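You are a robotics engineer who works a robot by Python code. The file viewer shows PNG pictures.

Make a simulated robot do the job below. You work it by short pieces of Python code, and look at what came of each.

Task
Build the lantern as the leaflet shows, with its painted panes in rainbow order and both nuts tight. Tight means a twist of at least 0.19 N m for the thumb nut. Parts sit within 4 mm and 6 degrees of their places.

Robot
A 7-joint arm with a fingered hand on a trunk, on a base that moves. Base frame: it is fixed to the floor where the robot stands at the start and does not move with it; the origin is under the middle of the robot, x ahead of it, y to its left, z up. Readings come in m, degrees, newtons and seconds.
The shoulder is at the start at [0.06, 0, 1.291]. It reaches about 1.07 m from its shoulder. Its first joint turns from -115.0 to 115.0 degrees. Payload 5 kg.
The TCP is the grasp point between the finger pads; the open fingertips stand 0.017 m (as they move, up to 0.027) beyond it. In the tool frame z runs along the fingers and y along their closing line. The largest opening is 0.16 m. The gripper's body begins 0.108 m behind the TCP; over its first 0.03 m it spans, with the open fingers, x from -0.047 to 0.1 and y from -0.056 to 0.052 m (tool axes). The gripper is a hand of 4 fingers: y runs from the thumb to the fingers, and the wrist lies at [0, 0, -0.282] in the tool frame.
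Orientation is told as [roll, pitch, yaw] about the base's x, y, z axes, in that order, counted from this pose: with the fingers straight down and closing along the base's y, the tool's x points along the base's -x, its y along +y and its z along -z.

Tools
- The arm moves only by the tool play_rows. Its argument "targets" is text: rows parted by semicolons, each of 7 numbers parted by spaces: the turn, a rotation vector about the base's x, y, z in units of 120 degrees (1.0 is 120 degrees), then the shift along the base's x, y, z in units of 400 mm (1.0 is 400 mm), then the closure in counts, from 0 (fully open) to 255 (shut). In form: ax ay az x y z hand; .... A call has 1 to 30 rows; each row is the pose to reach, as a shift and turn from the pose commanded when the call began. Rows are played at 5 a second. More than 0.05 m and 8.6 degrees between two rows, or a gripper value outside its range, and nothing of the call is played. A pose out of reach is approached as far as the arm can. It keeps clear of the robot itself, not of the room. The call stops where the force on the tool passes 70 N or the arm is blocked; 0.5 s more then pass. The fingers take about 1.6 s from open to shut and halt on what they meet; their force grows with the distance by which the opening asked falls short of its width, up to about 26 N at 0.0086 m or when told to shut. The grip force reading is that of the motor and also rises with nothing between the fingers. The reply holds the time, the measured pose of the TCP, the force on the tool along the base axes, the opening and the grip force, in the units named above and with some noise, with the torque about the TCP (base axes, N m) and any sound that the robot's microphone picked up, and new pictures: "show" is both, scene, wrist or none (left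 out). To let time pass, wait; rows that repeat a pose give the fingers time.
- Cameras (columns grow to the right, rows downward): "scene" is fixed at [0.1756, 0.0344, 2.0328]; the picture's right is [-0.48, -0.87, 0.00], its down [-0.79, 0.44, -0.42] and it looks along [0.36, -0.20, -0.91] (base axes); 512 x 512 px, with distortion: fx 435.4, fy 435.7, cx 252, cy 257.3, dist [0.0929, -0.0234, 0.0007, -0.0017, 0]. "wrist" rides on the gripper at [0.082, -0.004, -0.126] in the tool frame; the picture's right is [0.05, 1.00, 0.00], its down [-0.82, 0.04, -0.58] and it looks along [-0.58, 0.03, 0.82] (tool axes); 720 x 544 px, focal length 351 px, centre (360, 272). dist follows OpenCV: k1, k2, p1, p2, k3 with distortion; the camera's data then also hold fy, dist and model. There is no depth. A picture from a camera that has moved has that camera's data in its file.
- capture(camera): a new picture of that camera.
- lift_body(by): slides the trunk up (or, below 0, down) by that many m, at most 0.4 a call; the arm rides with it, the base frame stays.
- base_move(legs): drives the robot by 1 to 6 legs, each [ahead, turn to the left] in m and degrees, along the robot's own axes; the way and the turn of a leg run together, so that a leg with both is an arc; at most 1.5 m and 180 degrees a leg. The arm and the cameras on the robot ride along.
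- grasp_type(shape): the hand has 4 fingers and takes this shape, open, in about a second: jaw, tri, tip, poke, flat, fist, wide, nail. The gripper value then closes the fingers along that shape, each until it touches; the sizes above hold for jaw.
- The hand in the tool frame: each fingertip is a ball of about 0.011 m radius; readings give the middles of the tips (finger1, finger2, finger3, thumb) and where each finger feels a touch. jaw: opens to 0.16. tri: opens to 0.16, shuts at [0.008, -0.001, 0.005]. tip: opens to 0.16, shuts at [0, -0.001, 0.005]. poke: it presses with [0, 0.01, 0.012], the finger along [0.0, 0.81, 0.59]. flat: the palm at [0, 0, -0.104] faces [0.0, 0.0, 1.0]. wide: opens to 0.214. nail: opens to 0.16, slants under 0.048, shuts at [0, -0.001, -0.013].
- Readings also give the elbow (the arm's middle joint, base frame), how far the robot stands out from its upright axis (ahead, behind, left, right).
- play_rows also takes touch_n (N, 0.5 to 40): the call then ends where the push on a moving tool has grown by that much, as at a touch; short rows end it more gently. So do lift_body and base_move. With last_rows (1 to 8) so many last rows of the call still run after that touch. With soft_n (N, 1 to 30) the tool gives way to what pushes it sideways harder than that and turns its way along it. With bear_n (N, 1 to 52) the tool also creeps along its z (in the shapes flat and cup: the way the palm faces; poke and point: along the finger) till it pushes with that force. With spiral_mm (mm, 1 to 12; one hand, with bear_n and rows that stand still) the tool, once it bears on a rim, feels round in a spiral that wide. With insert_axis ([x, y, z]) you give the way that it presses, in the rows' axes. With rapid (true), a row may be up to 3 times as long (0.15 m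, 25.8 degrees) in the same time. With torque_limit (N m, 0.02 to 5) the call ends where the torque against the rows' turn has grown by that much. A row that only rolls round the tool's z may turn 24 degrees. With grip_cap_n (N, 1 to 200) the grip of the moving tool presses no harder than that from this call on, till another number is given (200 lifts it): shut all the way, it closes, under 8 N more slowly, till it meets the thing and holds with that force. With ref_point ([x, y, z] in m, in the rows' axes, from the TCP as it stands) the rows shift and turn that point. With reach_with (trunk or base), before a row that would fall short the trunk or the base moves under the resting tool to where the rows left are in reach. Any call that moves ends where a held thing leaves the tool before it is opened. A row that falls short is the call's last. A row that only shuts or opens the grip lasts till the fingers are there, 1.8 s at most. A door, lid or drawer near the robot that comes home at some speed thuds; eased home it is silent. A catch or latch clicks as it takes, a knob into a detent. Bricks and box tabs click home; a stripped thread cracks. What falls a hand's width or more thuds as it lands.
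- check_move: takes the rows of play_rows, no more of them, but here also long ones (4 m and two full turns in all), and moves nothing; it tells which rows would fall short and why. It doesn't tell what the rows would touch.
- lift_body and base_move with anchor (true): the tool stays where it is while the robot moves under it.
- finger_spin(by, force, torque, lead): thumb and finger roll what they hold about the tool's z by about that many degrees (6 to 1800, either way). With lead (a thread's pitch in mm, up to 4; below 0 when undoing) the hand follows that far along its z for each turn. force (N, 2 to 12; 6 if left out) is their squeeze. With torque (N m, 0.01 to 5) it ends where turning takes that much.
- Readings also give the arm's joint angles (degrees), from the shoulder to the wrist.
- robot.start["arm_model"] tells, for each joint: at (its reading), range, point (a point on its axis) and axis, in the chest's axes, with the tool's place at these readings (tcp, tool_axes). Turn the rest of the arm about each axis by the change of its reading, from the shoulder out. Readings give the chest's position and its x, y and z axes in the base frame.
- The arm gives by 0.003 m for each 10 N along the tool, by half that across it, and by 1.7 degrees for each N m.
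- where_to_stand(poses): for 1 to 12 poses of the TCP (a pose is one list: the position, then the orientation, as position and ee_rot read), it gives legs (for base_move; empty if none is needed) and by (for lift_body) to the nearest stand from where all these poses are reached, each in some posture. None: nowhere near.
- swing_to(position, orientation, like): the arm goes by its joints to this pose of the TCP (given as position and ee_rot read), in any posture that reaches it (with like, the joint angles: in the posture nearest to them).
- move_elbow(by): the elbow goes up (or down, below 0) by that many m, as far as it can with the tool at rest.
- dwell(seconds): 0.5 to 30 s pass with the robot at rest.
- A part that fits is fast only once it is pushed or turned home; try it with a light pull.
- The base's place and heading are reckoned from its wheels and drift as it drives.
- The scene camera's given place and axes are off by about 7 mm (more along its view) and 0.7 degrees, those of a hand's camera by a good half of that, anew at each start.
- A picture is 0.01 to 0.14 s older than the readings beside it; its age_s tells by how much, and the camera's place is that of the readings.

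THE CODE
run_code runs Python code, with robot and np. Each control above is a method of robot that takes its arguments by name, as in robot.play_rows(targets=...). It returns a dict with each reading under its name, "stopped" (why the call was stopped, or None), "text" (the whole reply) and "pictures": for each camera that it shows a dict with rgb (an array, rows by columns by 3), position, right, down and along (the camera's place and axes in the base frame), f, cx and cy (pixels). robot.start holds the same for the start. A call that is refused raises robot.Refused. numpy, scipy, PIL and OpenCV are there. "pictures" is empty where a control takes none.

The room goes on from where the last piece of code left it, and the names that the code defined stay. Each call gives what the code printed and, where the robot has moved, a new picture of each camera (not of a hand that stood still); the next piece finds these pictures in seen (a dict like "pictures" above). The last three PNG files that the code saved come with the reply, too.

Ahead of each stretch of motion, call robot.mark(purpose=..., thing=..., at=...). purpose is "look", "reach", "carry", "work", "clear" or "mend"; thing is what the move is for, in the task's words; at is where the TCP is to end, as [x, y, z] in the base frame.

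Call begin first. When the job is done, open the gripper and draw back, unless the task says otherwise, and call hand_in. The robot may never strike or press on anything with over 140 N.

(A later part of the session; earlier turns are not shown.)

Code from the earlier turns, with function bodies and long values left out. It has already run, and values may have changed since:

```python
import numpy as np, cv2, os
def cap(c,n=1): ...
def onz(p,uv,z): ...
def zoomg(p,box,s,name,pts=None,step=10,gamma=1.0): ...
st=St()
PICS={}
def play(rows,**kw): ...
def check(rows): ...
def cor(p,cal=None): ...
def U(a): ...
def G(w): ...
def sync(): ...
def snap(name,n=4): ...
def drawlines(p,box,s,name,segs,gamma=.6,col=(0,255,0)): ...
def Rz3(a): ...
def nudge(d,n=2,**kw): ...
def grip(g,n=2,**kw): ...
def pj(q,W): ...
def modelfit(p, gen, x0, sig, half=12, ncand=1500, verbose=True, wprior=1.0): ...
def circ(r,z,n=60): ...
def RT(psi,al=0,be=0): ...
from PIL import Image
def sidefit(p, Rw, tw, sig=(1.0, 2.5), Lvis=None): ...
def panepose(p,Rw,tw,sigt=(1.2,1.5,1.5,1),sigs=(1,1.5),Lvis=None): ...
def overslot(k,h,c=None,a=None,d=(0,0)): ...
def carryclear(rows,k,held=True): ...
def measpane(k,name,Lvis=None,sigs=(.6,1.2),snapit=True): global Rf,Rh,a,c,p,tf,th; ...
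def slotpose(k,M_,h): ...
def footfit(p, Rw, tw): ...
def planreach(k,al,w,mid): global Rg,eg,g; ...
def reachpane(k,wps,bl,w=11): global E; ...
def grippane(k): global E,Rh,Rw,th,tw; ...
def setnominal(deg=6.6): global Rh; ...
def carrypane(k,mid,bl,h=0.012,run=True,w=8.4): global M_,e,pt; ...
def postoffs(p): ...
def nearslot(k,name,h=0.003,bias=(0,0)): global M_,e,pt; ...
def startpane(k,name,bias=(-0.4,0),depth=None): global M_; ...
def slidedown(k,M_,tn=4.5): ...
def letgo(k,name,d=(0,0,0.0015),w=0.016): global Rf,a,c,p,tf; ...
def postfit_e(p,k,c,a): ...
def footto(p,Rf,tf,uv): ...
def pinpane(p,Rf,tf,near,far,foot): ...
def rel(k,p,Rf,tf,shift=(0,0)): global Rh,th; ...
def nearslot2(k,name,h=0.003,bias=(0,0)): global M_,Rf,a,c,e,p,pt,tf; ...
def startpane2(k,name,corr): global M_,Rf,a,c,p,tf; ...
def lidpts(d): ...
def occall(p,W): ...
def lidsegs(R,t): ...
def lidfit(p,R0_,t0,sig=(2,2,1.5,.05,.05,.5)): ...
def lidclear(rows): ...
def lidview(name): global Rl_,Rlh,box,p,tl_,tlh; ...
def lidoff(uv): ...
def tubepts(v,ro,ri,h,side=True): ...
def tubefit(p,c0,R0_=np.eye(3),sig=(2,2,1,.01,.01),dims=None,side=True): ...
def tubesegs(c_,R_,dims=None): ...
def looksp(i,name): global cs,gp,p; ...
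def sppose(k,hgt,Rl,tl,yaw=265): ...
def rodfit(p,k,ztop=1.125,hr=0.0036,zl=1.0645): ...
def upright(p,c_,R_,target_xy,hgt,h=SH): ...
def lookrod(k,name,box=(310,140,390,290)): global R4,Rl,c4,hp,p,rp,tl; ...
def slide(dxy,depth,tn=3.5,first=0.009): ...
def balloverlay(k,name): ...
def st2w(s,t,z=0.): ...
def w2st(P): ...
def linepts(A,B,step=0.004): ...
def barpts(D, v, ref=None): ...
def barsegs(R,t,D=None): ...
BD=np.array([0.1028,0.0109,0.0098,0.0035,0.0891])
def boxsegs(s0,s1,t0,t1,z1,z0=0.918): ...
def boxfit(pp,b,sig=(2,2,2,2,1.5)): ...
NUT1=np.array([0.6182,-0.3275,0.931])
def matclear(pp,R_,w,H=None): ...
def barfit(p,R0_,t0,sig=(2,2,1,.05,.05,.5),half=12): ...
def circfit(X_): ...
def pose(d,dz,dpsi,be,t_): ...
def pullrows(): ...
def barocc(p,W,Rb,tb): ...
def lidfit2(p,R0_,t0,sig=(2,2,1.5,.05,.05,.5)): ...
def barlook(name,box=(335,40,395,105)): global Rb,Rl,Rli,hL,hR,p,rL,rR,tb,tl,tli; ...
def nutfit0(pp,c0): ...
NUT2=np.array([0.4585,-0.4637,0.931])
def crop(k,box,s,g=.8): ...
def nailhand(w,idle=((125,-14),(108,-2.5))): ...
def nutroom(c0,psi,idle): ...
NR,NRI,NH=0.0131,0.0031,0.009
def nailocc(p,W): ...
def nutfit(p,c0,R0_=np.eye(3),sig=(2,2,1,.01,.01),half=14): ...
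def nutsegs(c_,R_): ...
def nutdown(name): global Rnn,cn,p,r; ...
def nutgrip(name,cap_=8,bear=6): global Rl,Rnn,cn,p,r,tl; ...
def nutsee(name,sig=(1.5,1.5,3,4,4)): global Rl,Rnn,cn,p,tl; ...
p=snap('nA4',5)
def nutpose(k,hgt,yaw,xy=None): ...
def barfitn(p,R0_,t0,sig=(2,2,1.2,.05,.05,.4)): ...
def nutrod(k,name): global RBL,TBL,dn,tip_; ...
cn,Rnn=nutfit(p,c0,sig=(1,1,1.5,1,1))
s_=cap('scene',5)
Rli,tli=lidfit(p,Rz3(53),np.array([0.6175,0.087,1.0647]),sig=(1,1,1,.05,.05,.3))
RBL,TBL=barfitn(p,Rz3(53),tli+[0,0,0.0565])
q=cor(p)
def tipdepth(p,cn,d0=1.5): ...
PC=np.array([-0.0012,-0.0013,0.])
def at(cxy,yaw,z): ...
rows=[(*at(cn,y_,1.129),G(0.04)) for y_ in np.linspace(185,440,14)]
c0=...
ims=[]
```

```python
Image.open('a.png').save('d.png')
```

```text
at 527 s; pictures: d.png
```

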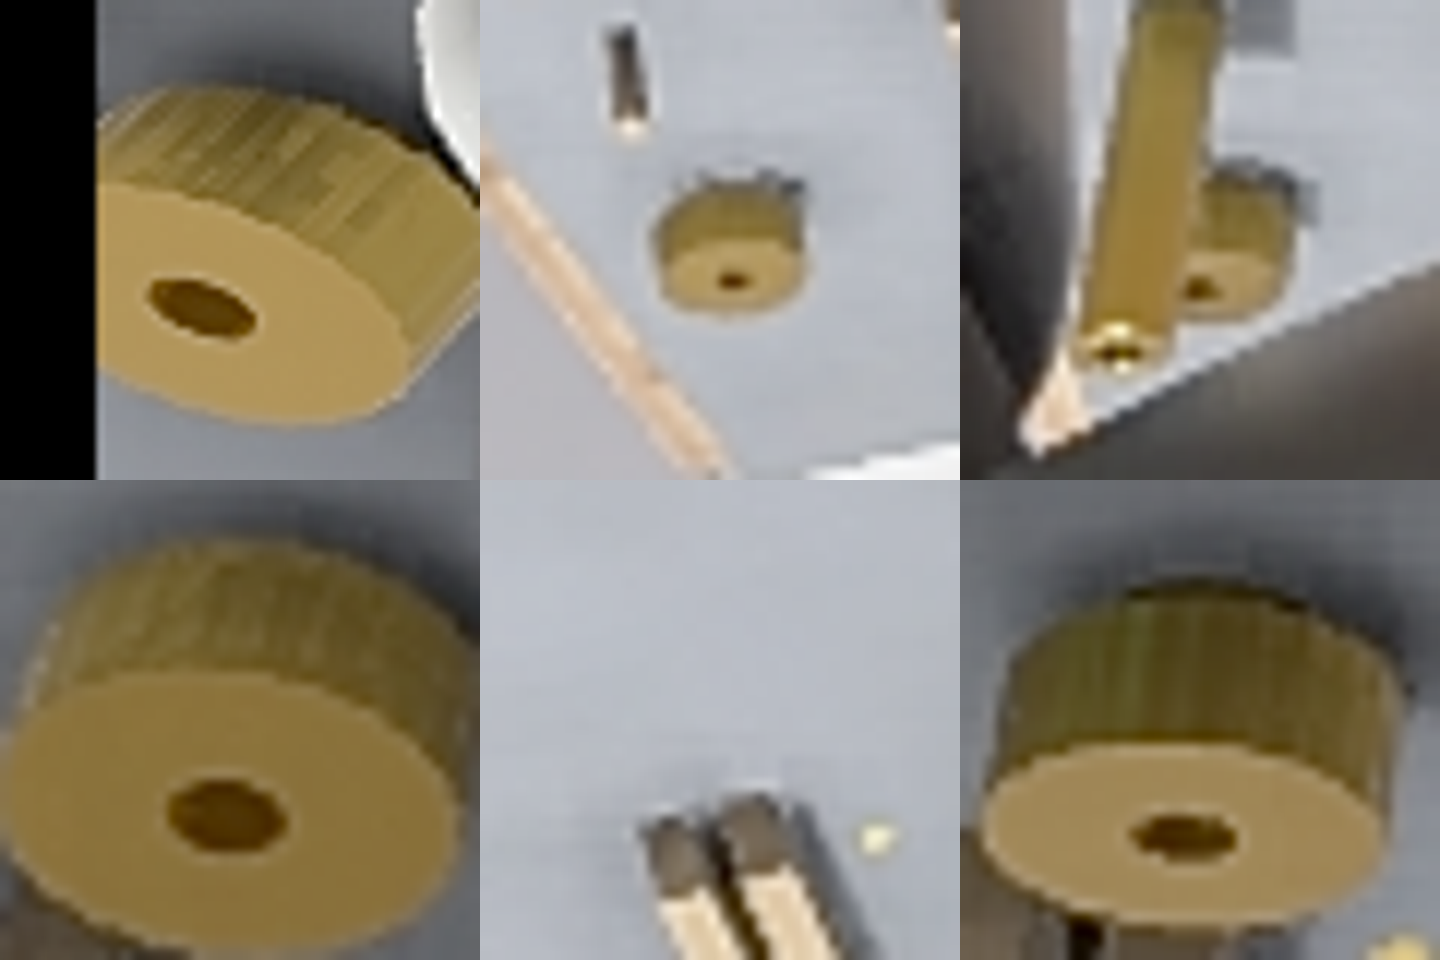

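```python
PV=np.array([0,-0.0015,0])
def axis_(): return cn+p['Rt']@[0.00125,0,0]
def at(cxy,yaw,z): R_=RT(yaw,0,0); pp=np.r_[cxy[:2],0]-R_@PV; pp[2]=z; return pp,R_
def ramp(a,b,vmax,acc):
    T_=abs(b-a); n=1
    while True:
        k=np.arange(n); sp=np.minimum(np.minimum((k+.8)*acc,(n-k-.2)*acc),vmax)
        if sp.sum()>=T_: break
        n+=1
    return a+(b-a)*np.cumsum(sp)/sp.sum()
def windback(ax,y1,z,lift=0.004,w=0.040,w1=0.034):
    ys=ramp(st.yaw,y1,22,8); n=len(ys); rows=[(*at(ax,st.yaw+1.5,z+lift*.6),G(w))]
    for i,y_ in enumerate(ys): rows.append((*at(ax,y_,z+(lift if i<n-2 else lift*.4*(n-1-i))),G(w if i<n-3 else w1)))
    r=play(rows,rapid=True); st.yaw=y1; sync(); print('back',r['time'],r['force'],r['torque'],r.get('touch'),r['joint angles'],r['stopped']); return r
def nutlook(name):
    global p,cn,Rnn,RBL,TBL,Rli,tli,azl
    p=snap(name,5); c0=cn.copy(); cn,Rnn=nutfit(p,c0,sig=(2.5,2.5,1.5,.3,.3),half=20); tl_=p['Rt'].T@(cn-p['tcp'])*1e3
    uv=pj(cor(p),cn).round().astype(int); zoomg(p,(uv[0]-14,uv[1]-14,uv[0]+14,uv[1]+14),24,'b.png',gamma=.8,step=2)
    drawlines(p,(270,200,440,340),5,'a.png',nutsegs(cn,Rnn),col=(255,0,255)); print('nut',cn,'in tool',tl_.round(1))
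AX=axis_(); print(AX)
robot.mark(purpose='work',thing='thumb nut',at=list(np.r_[AX[:2],1.124]))
r=play([(st.p,st.R,G(0.036))])
r=windback(AX,435,1.1246); nutlook('nA10')
```

```text
[0.6724 0.158  1.1366]
back 531.5 [-0.2, 0.2, 0.2] [-0.03, -0.01, 0.03] None [-4.5, 52.4, 60.9, 85.7, -71.2, 82.9, -130.0] None
fit [ 2.03  0.27 -0.91 -0.06  0.04] [-261, -261, -261] 132
nut [0.6732 0.1584 1.1357] in tool [ -1.5  -1.1 -10.8]
at 531 s; pictures: scene, wrist, b.png, a.png
```

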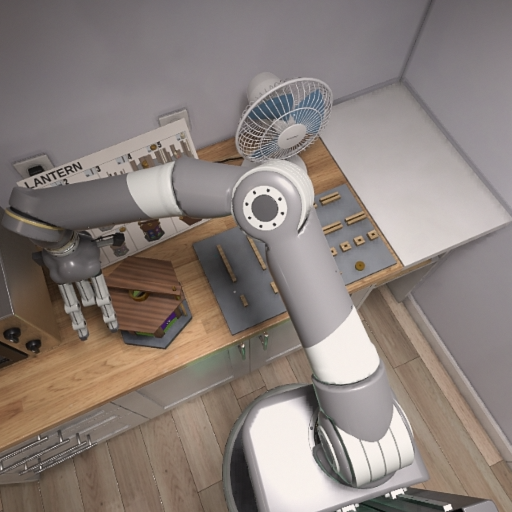

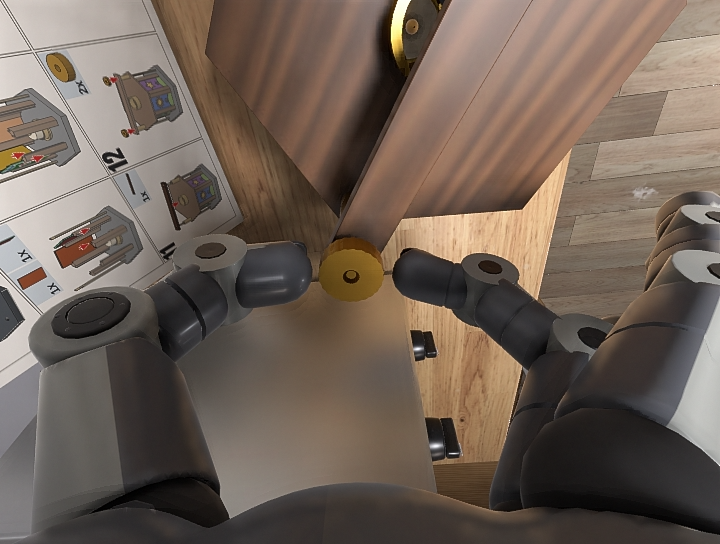

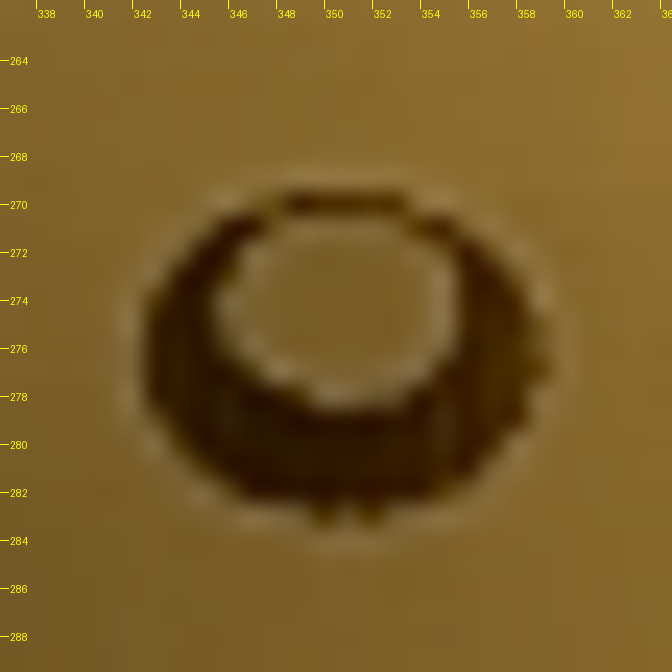

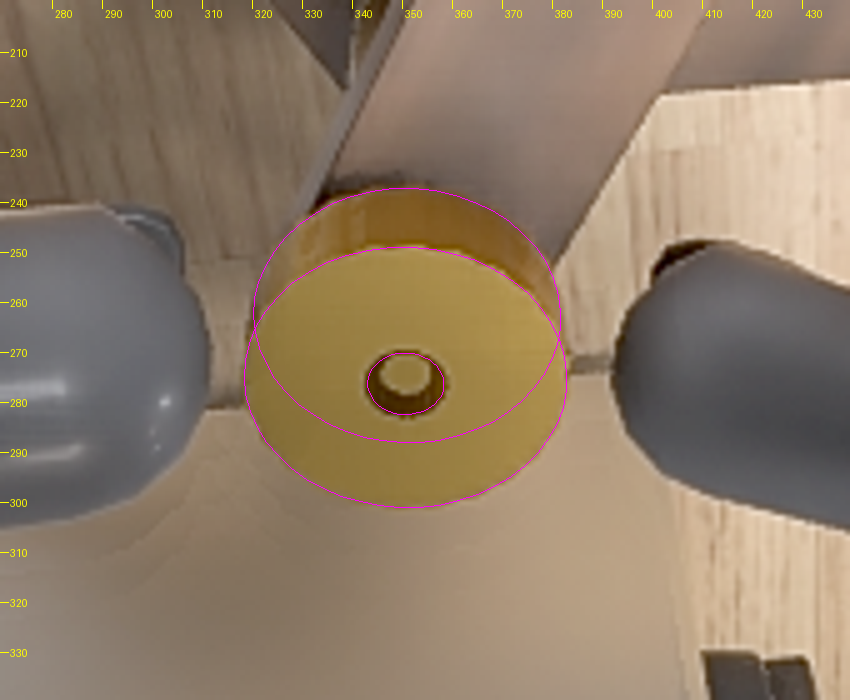

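```python
def stroke(y1,tq=0.08,cap_=7,vmax=18,dz=0.0,close=True):
    if close: r=grip(255,1,grip_cap_n=cap_)
    ax=st.p+st.R@PV; z=st.p[2]; R0_=st.R.copy(); y0=st.yaw; rows=[]
    ys=ramp(y0,y1,vmax,vmax/3)
    for y_ in ys: R_=Rz3(y_-y0)@R0_; rows.append((ax-R_@PV+[0,0,dz*(y_-y0)/(y1-y0)],R_,255))
    r=play(rows,rapid=vmax>8.5,torque_limit=tq); e=r['ee_rot'][2]; st.yaw=min((e+360*k for k in(-1,0,1,2) if min(y0,y1)-10<e+360*k<max(y0,y1)+10),key=lambda a_:abs(a_-y1)); sync()
    print('turned',round(y0-st.yaw,1),'t',r['time'],'F',r['force'],'T',r['torque'],r['finger_force'],r.get('touch'),r.get('sound'),r['stopped']); return r
r=stroke(195); nutlook('nA11')
```

```text
t 532.6 w 0.0218 F 7.3 touch [None, [-0.001, 0.011, -0.0123], None, [0.001, -0.014, -0.0154]] tips [[0.0306, 0.1209, -0.0127], [0.0004, 0.0196, -0.0127], [-0.0303, 0.1201, -0.0114], [0.0003, -0.0252, -0.0151]] force [-1.0, -0.2, 0.3] None
turned 240.4 t 536.2 F [-2.1, -1.0, 0.3] T [-0.02, -0.01, 0.02] 6.9 [None, [-0.0008, 0.0114, -0.012], None, [0.0011, -0.0128, -0.0139]] None None
fit [-1.24 -0.72 -0.87 -0.01  0.  ] [-290, -290, -290] 108
nut [0.672  0.1577 1.1348] in tool [ -0.8  -1.4 -11.5]
at 536 s; pictures: scene, wrist, b.png, a.png
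```

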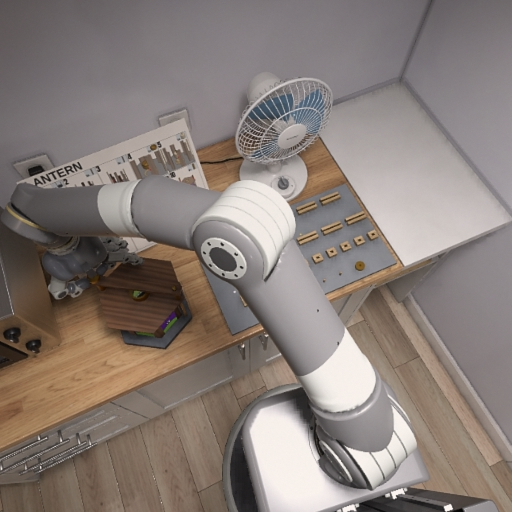

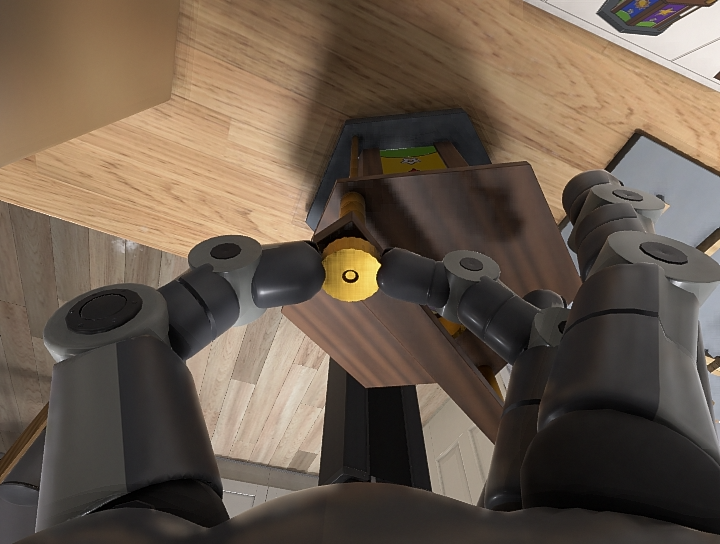

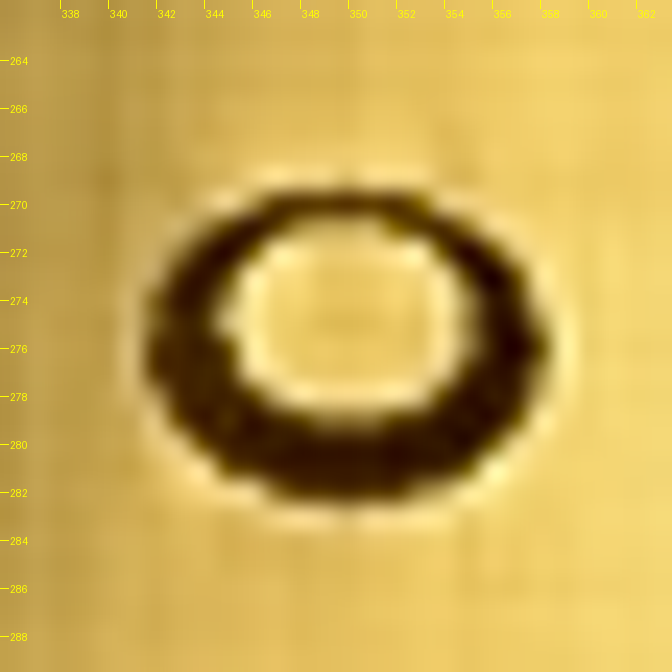

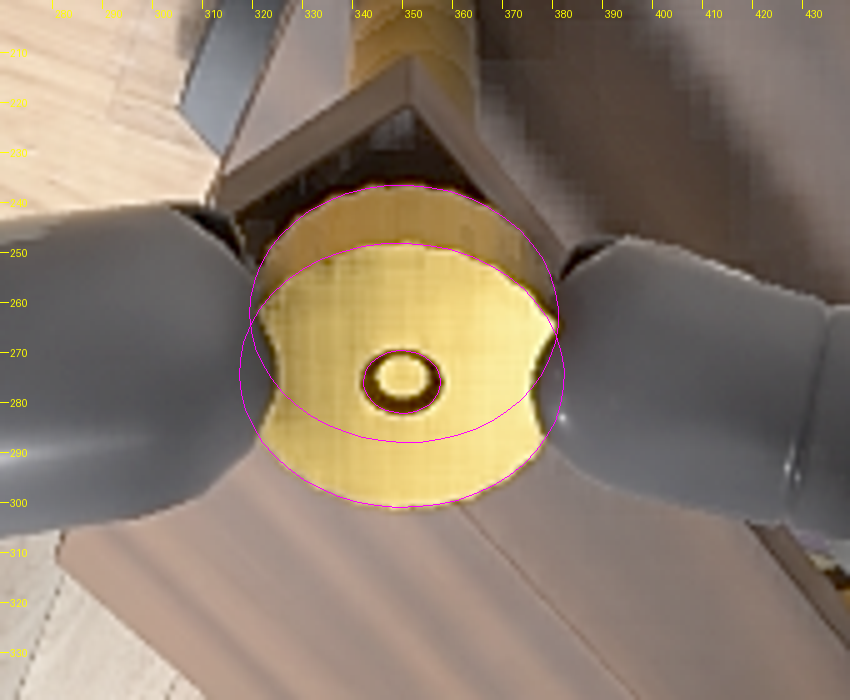

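```python
def cycle(name,z,y0=435,y1=195,**kw):
    ax=axis_(); r=play([(st.p,st.R,G(0.034))]); r=windback(ax,y0,z,lift=0.003,w=0.038,w1=0.033); nutlook(name+'a'); t_=p['Rt'].T@(cn-p['tcp'])*1e3
    if np.hypot(t_[0]+1.25,t_[1]+1.5)>2.6 or not -14<t_[2]<-7.5: print('OFF CENTRE'); return None
    r=stroke(y1,**kw); nutlook(name+'b'); return r
for i in(12,13):
    r=cycle('nA%d'%i,1.1237)
    if r is None or r['stopped']: break
```

```text
back 541.2 [0.9, 0.4, -0.3] [-0.01, 0.02, 0.05] None [-4.9, 52.6, 60.7, 84.9, -71.0, 83.5, -131.0] None
fit [ 0.44  4.23 -0.02  0.06  0.04] [-213, -213, -213] 132
nut [0.6724 0.1619 1.1348] in tool [-0.6 -0.2 -7.7]
t 542.6 w 0.0198 F 6.2 touch [None, [0.0014, 0.0119, -0.0124], None, [-0.0026, -0.0132, -0.0129]] tips [[0.0306, 0.1076, -0.0011], [-0.0001, 0.0201, -0.0116], [-0.0305, 0.1072, -0.0012], [0.0001, -0.023, -0.0135]] force [-1.0, 0.2, -0.4] None
turned 240.1 t 546.2 F [-4.1, -0.4, 0.2] T [0.01, -0.01, 0.04] 7.2 [None, [0.0003, 0.0101, -0.0131], None, [-0.0002, -0.0137, -0.0127]] None None
fit [-2.28 -4.58 -1.56  0.08 -0.2 ] [-220, -220, -220] 111
nut [0.6701 0.1574 1.1332] in tool [-2.2 -2.4 -7.8]
back 551.2 [-0.2, -0.6, -1.3] [0.0, 0.02, 0.0] None [-4.9, 52.5, 60.7, 85.5, -71.1, 83.3, -130.0] None
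fit [ 3.1   4.18 -0.72 -0.01 -0.11] [-199, -199, -199] 132
nut [0.6732 0.1616 1.1325] in tool [-1.8 -2.8 -7.9]
t 552.5 w 0.0199 F 6.7 touch [None, [0.0021, 0.0105, -0.0122], None, [-0.0015, -0.0157, -0.0145]] tips [[0.0298, 0.1149, -0.0066], [0.0002, 0.0191, -0.0122], [-0.03, 0.1131, -0.0073], [-0.0001, -0.0256, -0.0142]] force [-0.5, -0.2, -0.4] None
turned 240.0 t 556.1 F [2.2, -1.7, 0.0] T [0.0, -0.01, 0.0] 7.0 [None, [-0.0001, 0.0107, -0.0125], None, [0.0013, -0.0126, -0.014]] None None
fit [-1.83 -3.19  0.76  0.   -0.11] [-242, -242, -242] 110
nut [0.6714 0.1584 1.1333] in tool [ -1.9  -2.  -10.4]
at 556 s; pictures: scene, wrist, b.png, a.png
```

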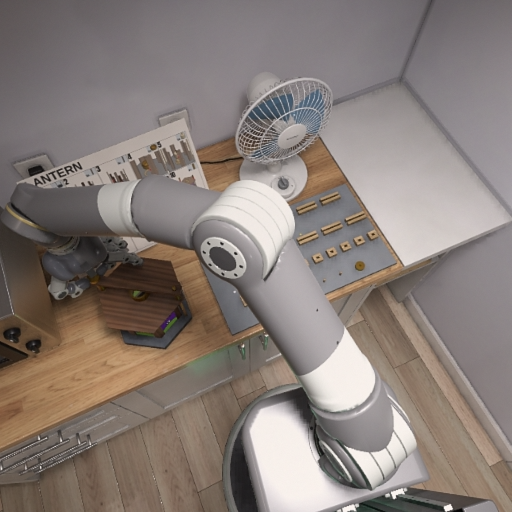

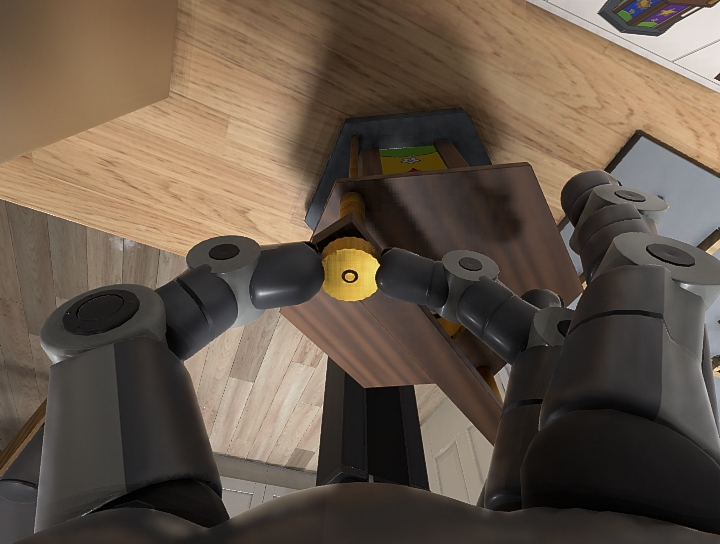

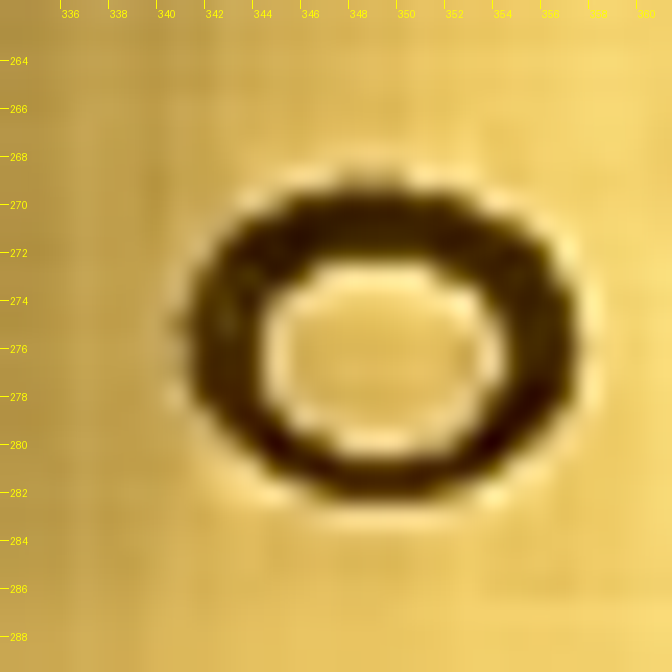

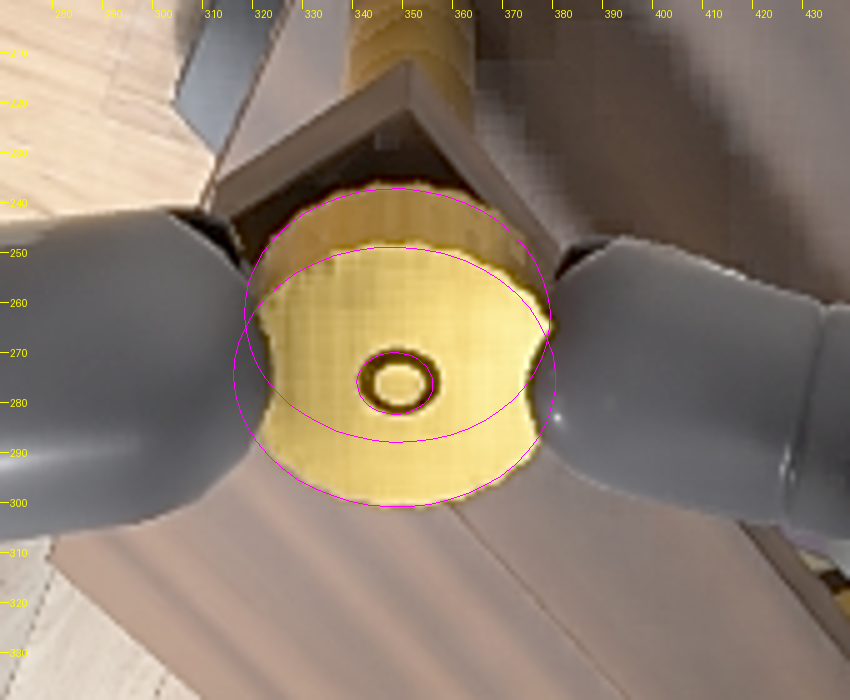

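```python
for i in(14,15):
    r=cycle('nA%d'%i,1.1228)
    if r is None or r['stopped']: break
```

```text
back 561.1 [0.0, -0.2, -0.1] [0.0, -0.05, 0.02] None [-4.7, 53.0, 61.3, 85.6, -72.1, 83.6, -130.2] None
fit [ 2.37  1.14 -0.15 -0.07 -0.05] [-240, -240, -240] 132
nut [0.6738 0.1595 1.1331] in tool [ -1.2  -3.4 -10.2]
t 562.7 w 0.0189 F 3.0 touch [None, [0.0012, 0.0096, -0.0116], None, [-0.0018, -0.016, -0.0135]] tips [[0.0291, 0.1096, -0.0036], [-0.0005, 0.0177, -0.0124], [-0.0299, 0.1117, -0.0032], [-0.0001, -0.0253, -0.0143]] force [-0.3, -0.2, -0.2] None
turned 240.8 t 566.4 F [4.6, -3.0, 0.2] T [0.01, 0.07, 0.01] 6.7 [None, [-0.0006, 0.0101, -0.011], None, [0.0013, -0.0142, -0.0144]] None None
fit [-2.72 -1.74  0.56 -0.03 -0.02] [-256, -256, -256] 108
nut [0.6711 0.1578 1.1337] in tool [ -1.6  -2.2 -10.1]
back 572.2 [-0.7, 1.5, 0.1] [-0.01, 0.05, -0.01] None [-5.0, 52.6, 60.6, 85.7, -71.3, 82.8, -129.8] None
fit [ 2.47  1.62 -1.01 -0.08 -0.05] [-225, -225, -225] 132
nut [0.6735 0.1594 1.1327] in tool [ 0.6 -3.  -9.7]
t 573.4 w 0.0197 F 7.2 touch [None, [0.0022, 0.0085, -0.0117], None, [0.0, -0.0162, -0.0141]] tips [[0.0308, 0.1209, -0.0118], [-0.0001, 0.0178, -0.0118], [-0.0296, 0.1218, -0.0112], [-0.0002, -0.0256, -0.0146]] force [0.4, 1.5, 0.2] None
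turned 240.4 t 577.0 F [4.0, -1.5, 0.3] T [0.01, 0.03, 0.03] 6.7 [None, [-0.0002, 0.0111, -0.0109], None, [-0.0006, -0.013, -0.0136]] None None
fit [-2.62 -2.3  -0.06  0.   -0.08] [-243, -243, -243] 105
nut [0.6709 0.1571 1.1326] in tool [ -1.3  -1.5 -10.2]
at 577 s; pictures: scene, wrist, b.png, a.png
```

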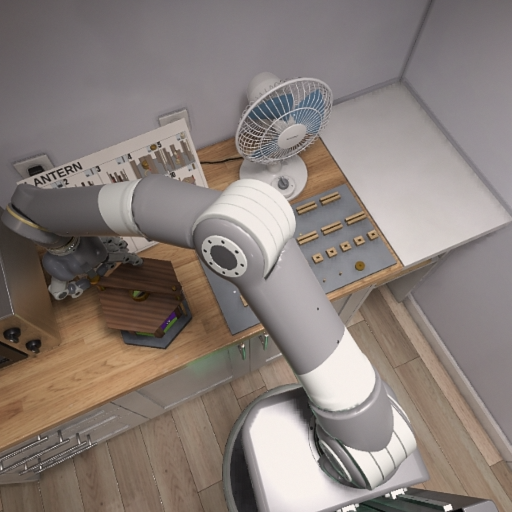

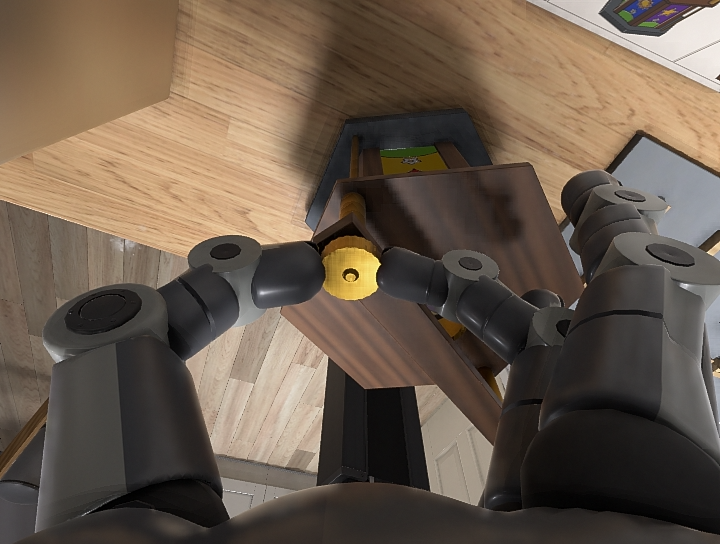

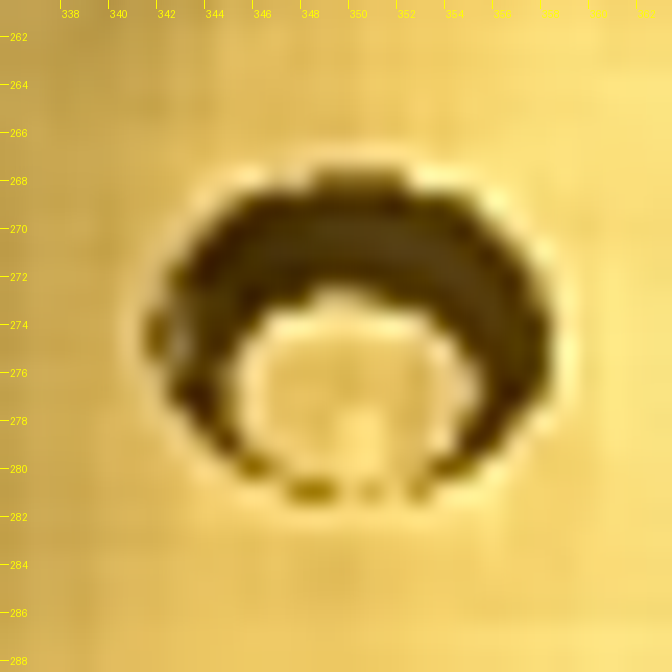

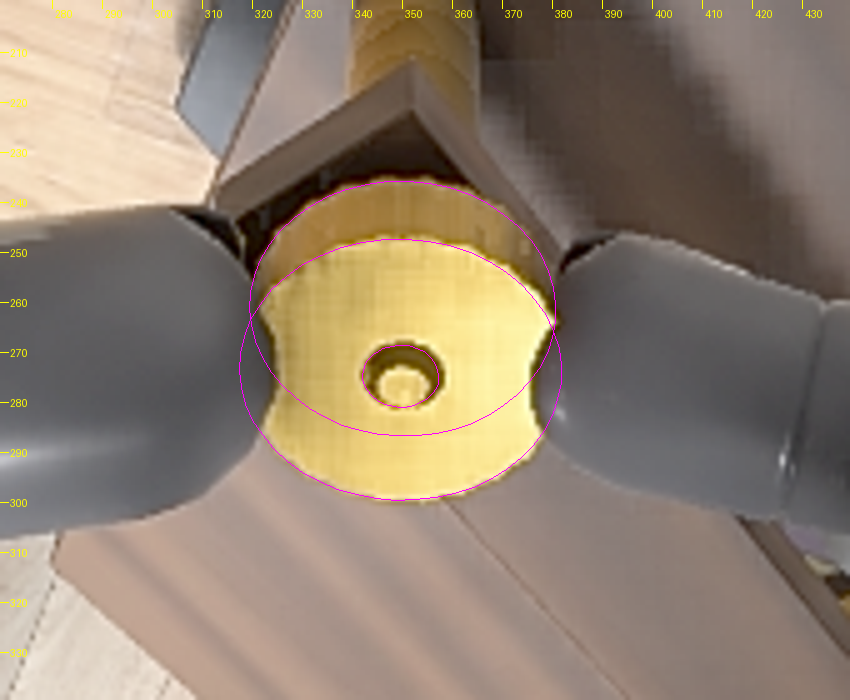

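```python
r=cycle('nA16',1.1226,vmax=12,tq=0.07)
```

```text
back 582.5 [-0.4, -0.1, 0.1] [0.0, 0.05, 0.0] None [-5.0, 52.6, 60.6, 85.6, -71.2, 82.8, -129.9] None
fit [ 2.54  3.33 -1.22 -0.03 -0.08] [-206, -206, -206] 132
nut [0.6735 0.1604 1.1314] in tool [ 0.3 -2.7 -8.7]
t 584.0 w 0.0186 F 7.2 touch [None, [0.0022, 0.0101, -0.012], None, [-0.0004, -0.0144, -0.0146]] tips [[0.0298, 0.1119, -0.0047], [0.0001, 0.0178, -0.0118], [-0.0304, 0.1127, -0.0052], [0.0006, -0.0264, -0.0137]] force [0.5, -0.1, -0.3] None
turned 240.3 t 588.9 F [2.9, -2.1, -0.7] T [0.0, 0.08, 0.04] 7.2 [None, [-0.0011, 0.0107, -0.0109], None, [0.0002, -0.0127, -0.0129]] None None
fit [-2.52 -2.83  0.31 -0.03 -0.08] [-238, -238, -238] 109
nut [0.6709 0.1576 1.1317] in tool [-2.2 -1.7 -8.7]
at 589 s; pictures: scene, wrist, b.png, a.png
```

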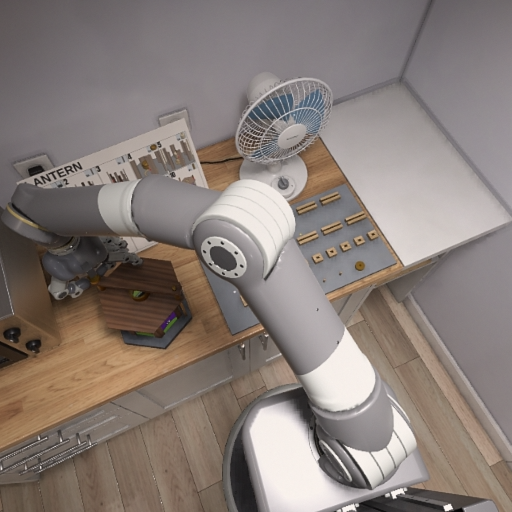

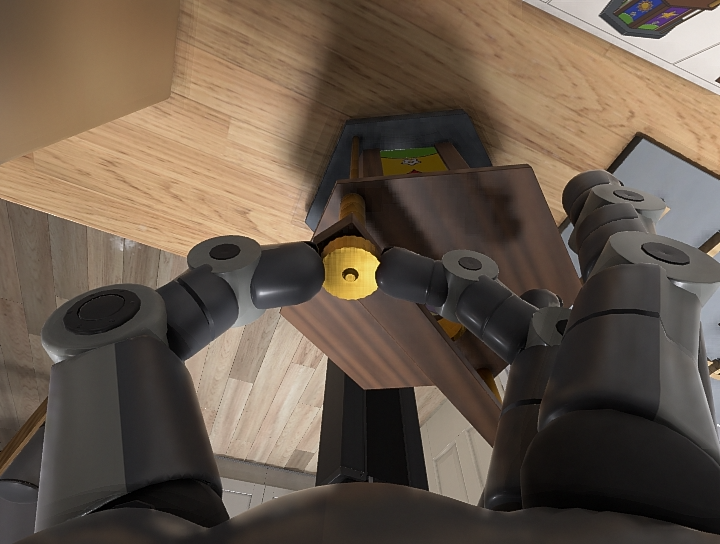

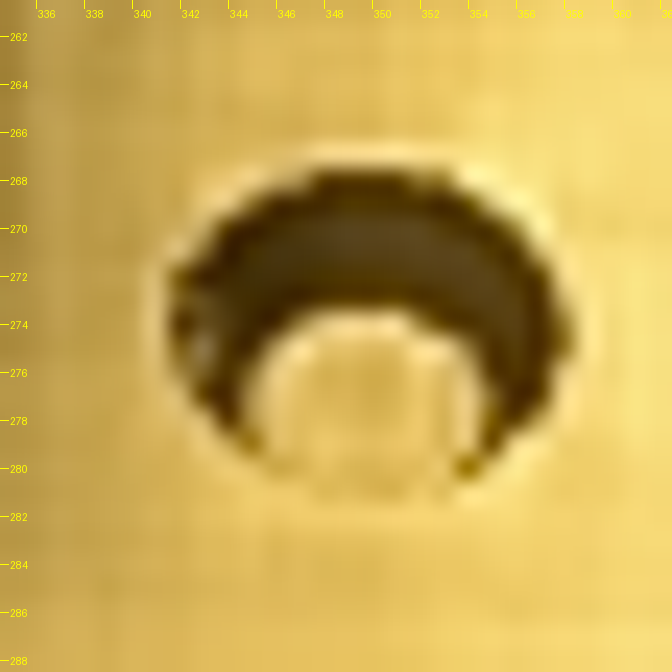

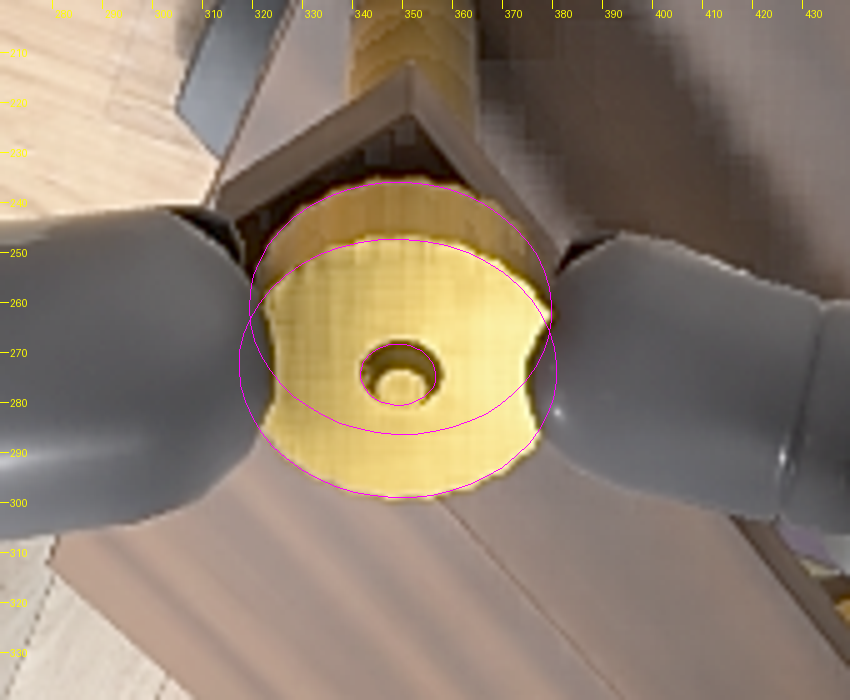

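```python
RBL,TBL=barfitn(p,RBL,TBL); print(TBL,'nut top above bar',(cn[2]-TBL[2])*1e3)
r=cycle('nA17',1.1224,vmax=12,tq=0.07)
```

```text
fit [-0.25 -0.44 -1.01 -0.   -0.    0.1 ] [-224, -224, -224] 145
[0.6176 0.0868 1.12  ] nut top above bar 11.706649325981866
back 594.7 [-0.1, -0.1, 0.0] [0.02, -0.02, 0.0] None [-4.9, 52.7, 60.7, 85.7, -71.1, 83.0, -130.1] None
fit [ 3.58  3.44 -1.26 -0.08 -0.12] [-189, -189, -189] 132
nut [0.6745 0.161  1.1304] in tool [-0.7 -4.5 -7.6]
OFF CENTRE
at 595 s; pictures: scene, wrist, b.png, a.png
```

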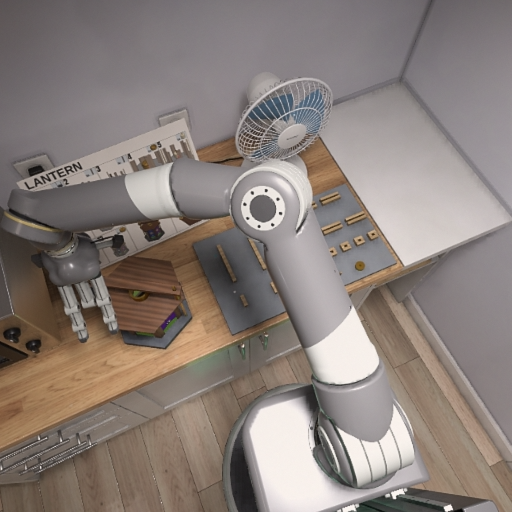

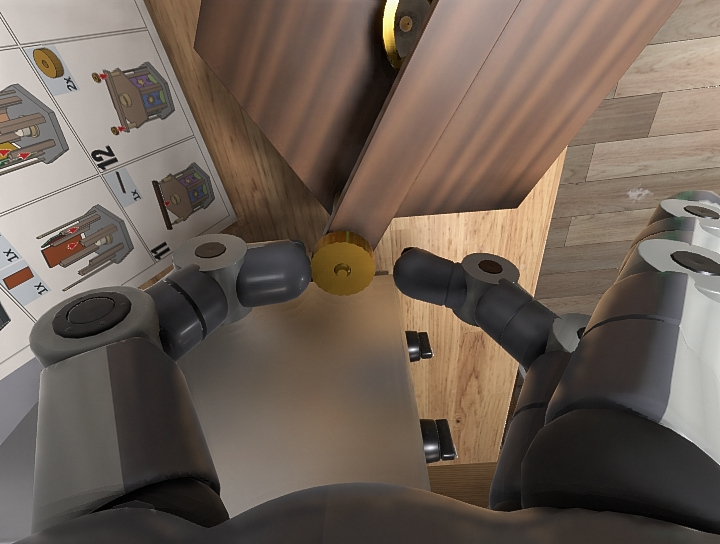

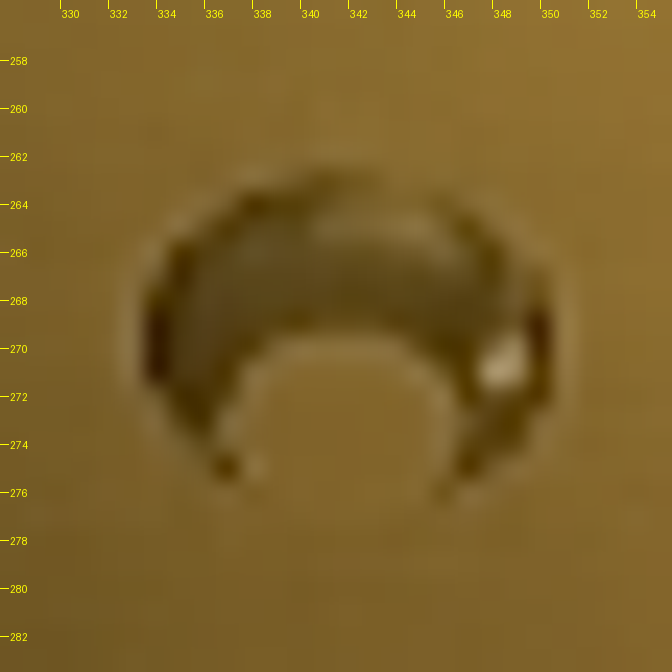

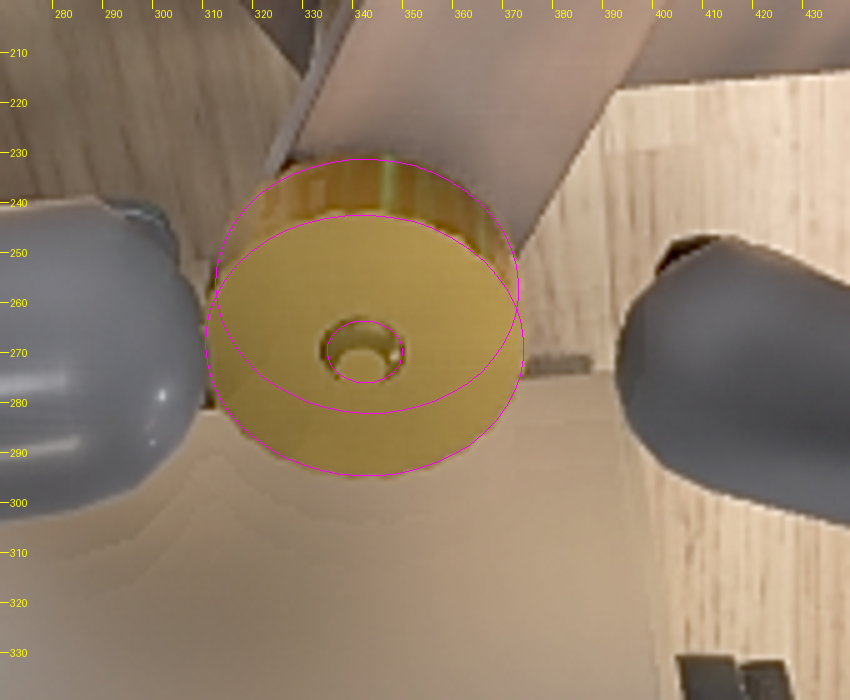

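```python
d=p['Rt']@np.array([0.5,-3.0,1.2]); r=nudge(d,1); r=stroke(195,vmax=12,tq=0.07); nutlook('nA18')
```

```text
asked [ 2.8 -1.2 -1.2] moved [ 2.8 -1.8 -1.9] [-5.0, 53.0, 60.3, 85.1, -71.1, 83.1, -130.3] [-0.2, -0.6, -0.3] None
t 596.7 w 0.0211 F 3.3 touch [None, [0.0036, 0.0119, -0.0066], None, [-0.0013, -0.0138, -0.0137]] tips [[0.0305, 0.1108, -0.0026], [-0.0006, 0.0191, -0.0121], [-0.0297, 0.1134, -0.0066], [-0.0005, -0.024, -0.0142]] force [-1.1, 0.8, -0.2] None
turned 67.6 t 598.8 F [-0.7, 0.1, -0.2] T [0.0, -0.04, -0.06] 7.4 [None, [-0.0001, 0.0123, -0.0112], None, [0.0008, -0.0118, -0.0128]] None stopped in row 9: the torque grew by the amount asked; the commanded pose is now the measured one
fit [ 0.22 -2.31  0.42  0.    0.06] [-184, -184, -184] 111
nut [0.6747 0.1587 1.1309] in tool [ 3.1  0.1 -8.8]
at 599 s; pictures: scene, wrist, b.png, a.png
```

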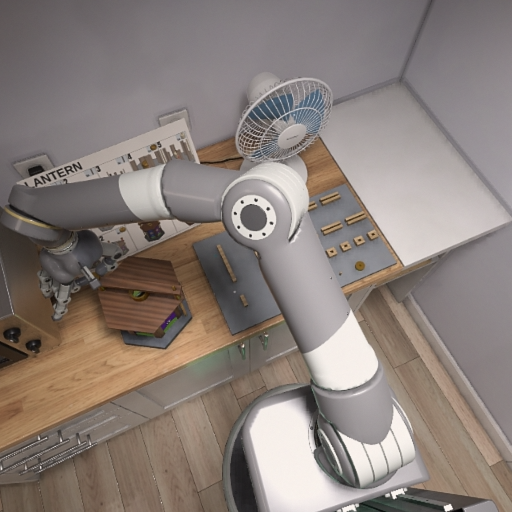

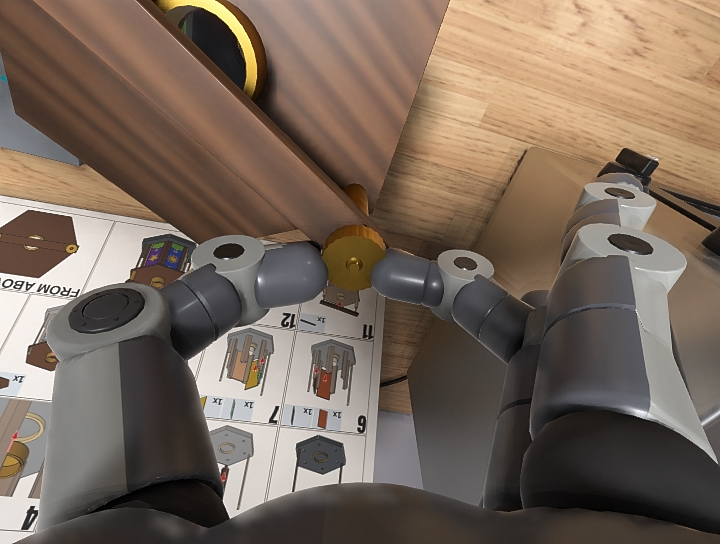

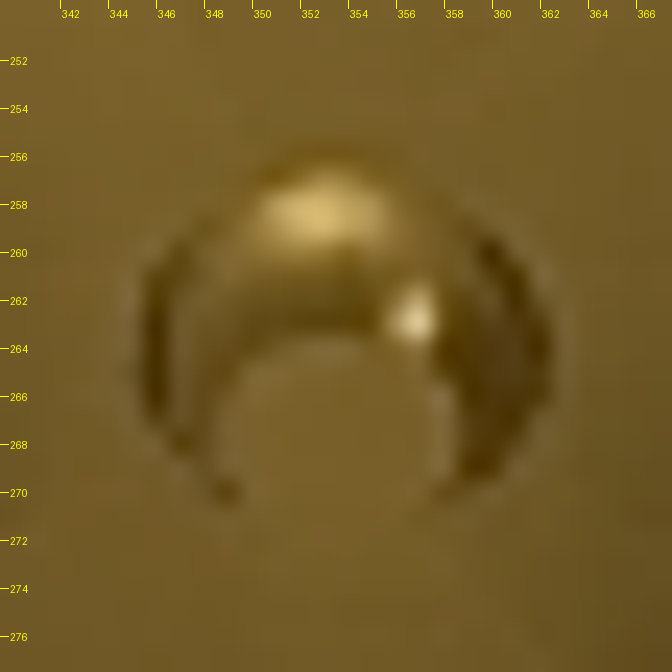

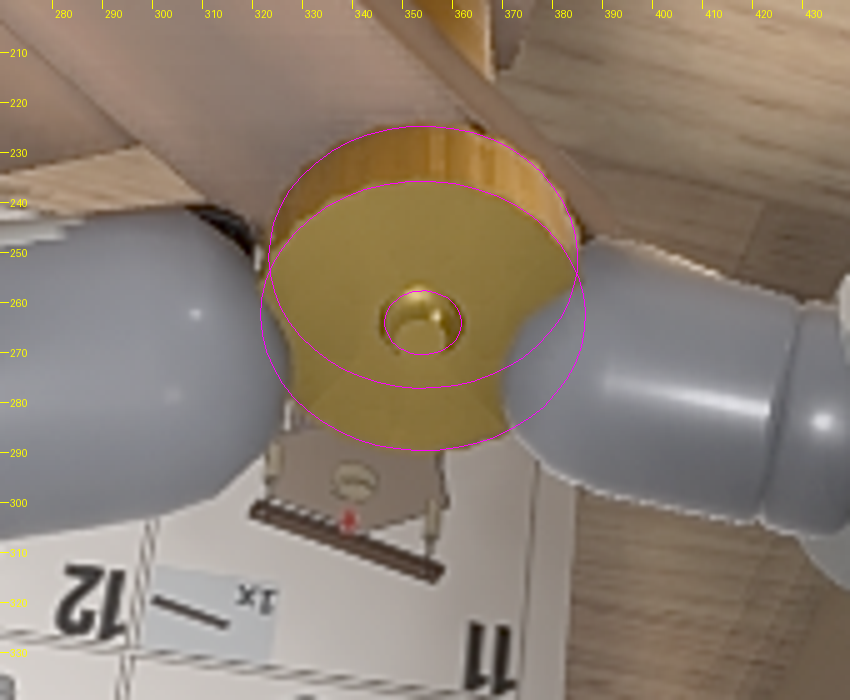

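```python
r=play([(st.p,st.R,G(0.035))]); AX=np.array([0.6737,0.1591,0]); r=windback(AX,432,1.1215,lift=0.002,w=0.037,w1=0.033); nutlook('nA19')
RBL,TBL=barfitn(p,RBL,TBL); print('bar top in tool',(p['Rt'].T@(TBL+RBL@[BD[4],0,0]-p['tcp'])*1e3).round(1))
```

```text
back 602.4 [-0.5, 0.4, 0.2] [0.0, 0.0, -0.02] None [-5.0, 52.5, 60.4, 85.8, -71.1, 82.4, -126.8] None
fit [-2.84  2.95 -1.15 -0.14  0.11] [-174, -174, -174] 127
nut [0.6719 0.1617 1.1297] in tool [-1.4 -1.5 -8.4]
fit [-0.01  1.36  0.3   0.    0.   -0.03] [-71, -71, -71] 40
bar top in tool [ 1.9 -0.8  1. ]
at 602 s; pictures: scene, wrist, b.png, a.png
```

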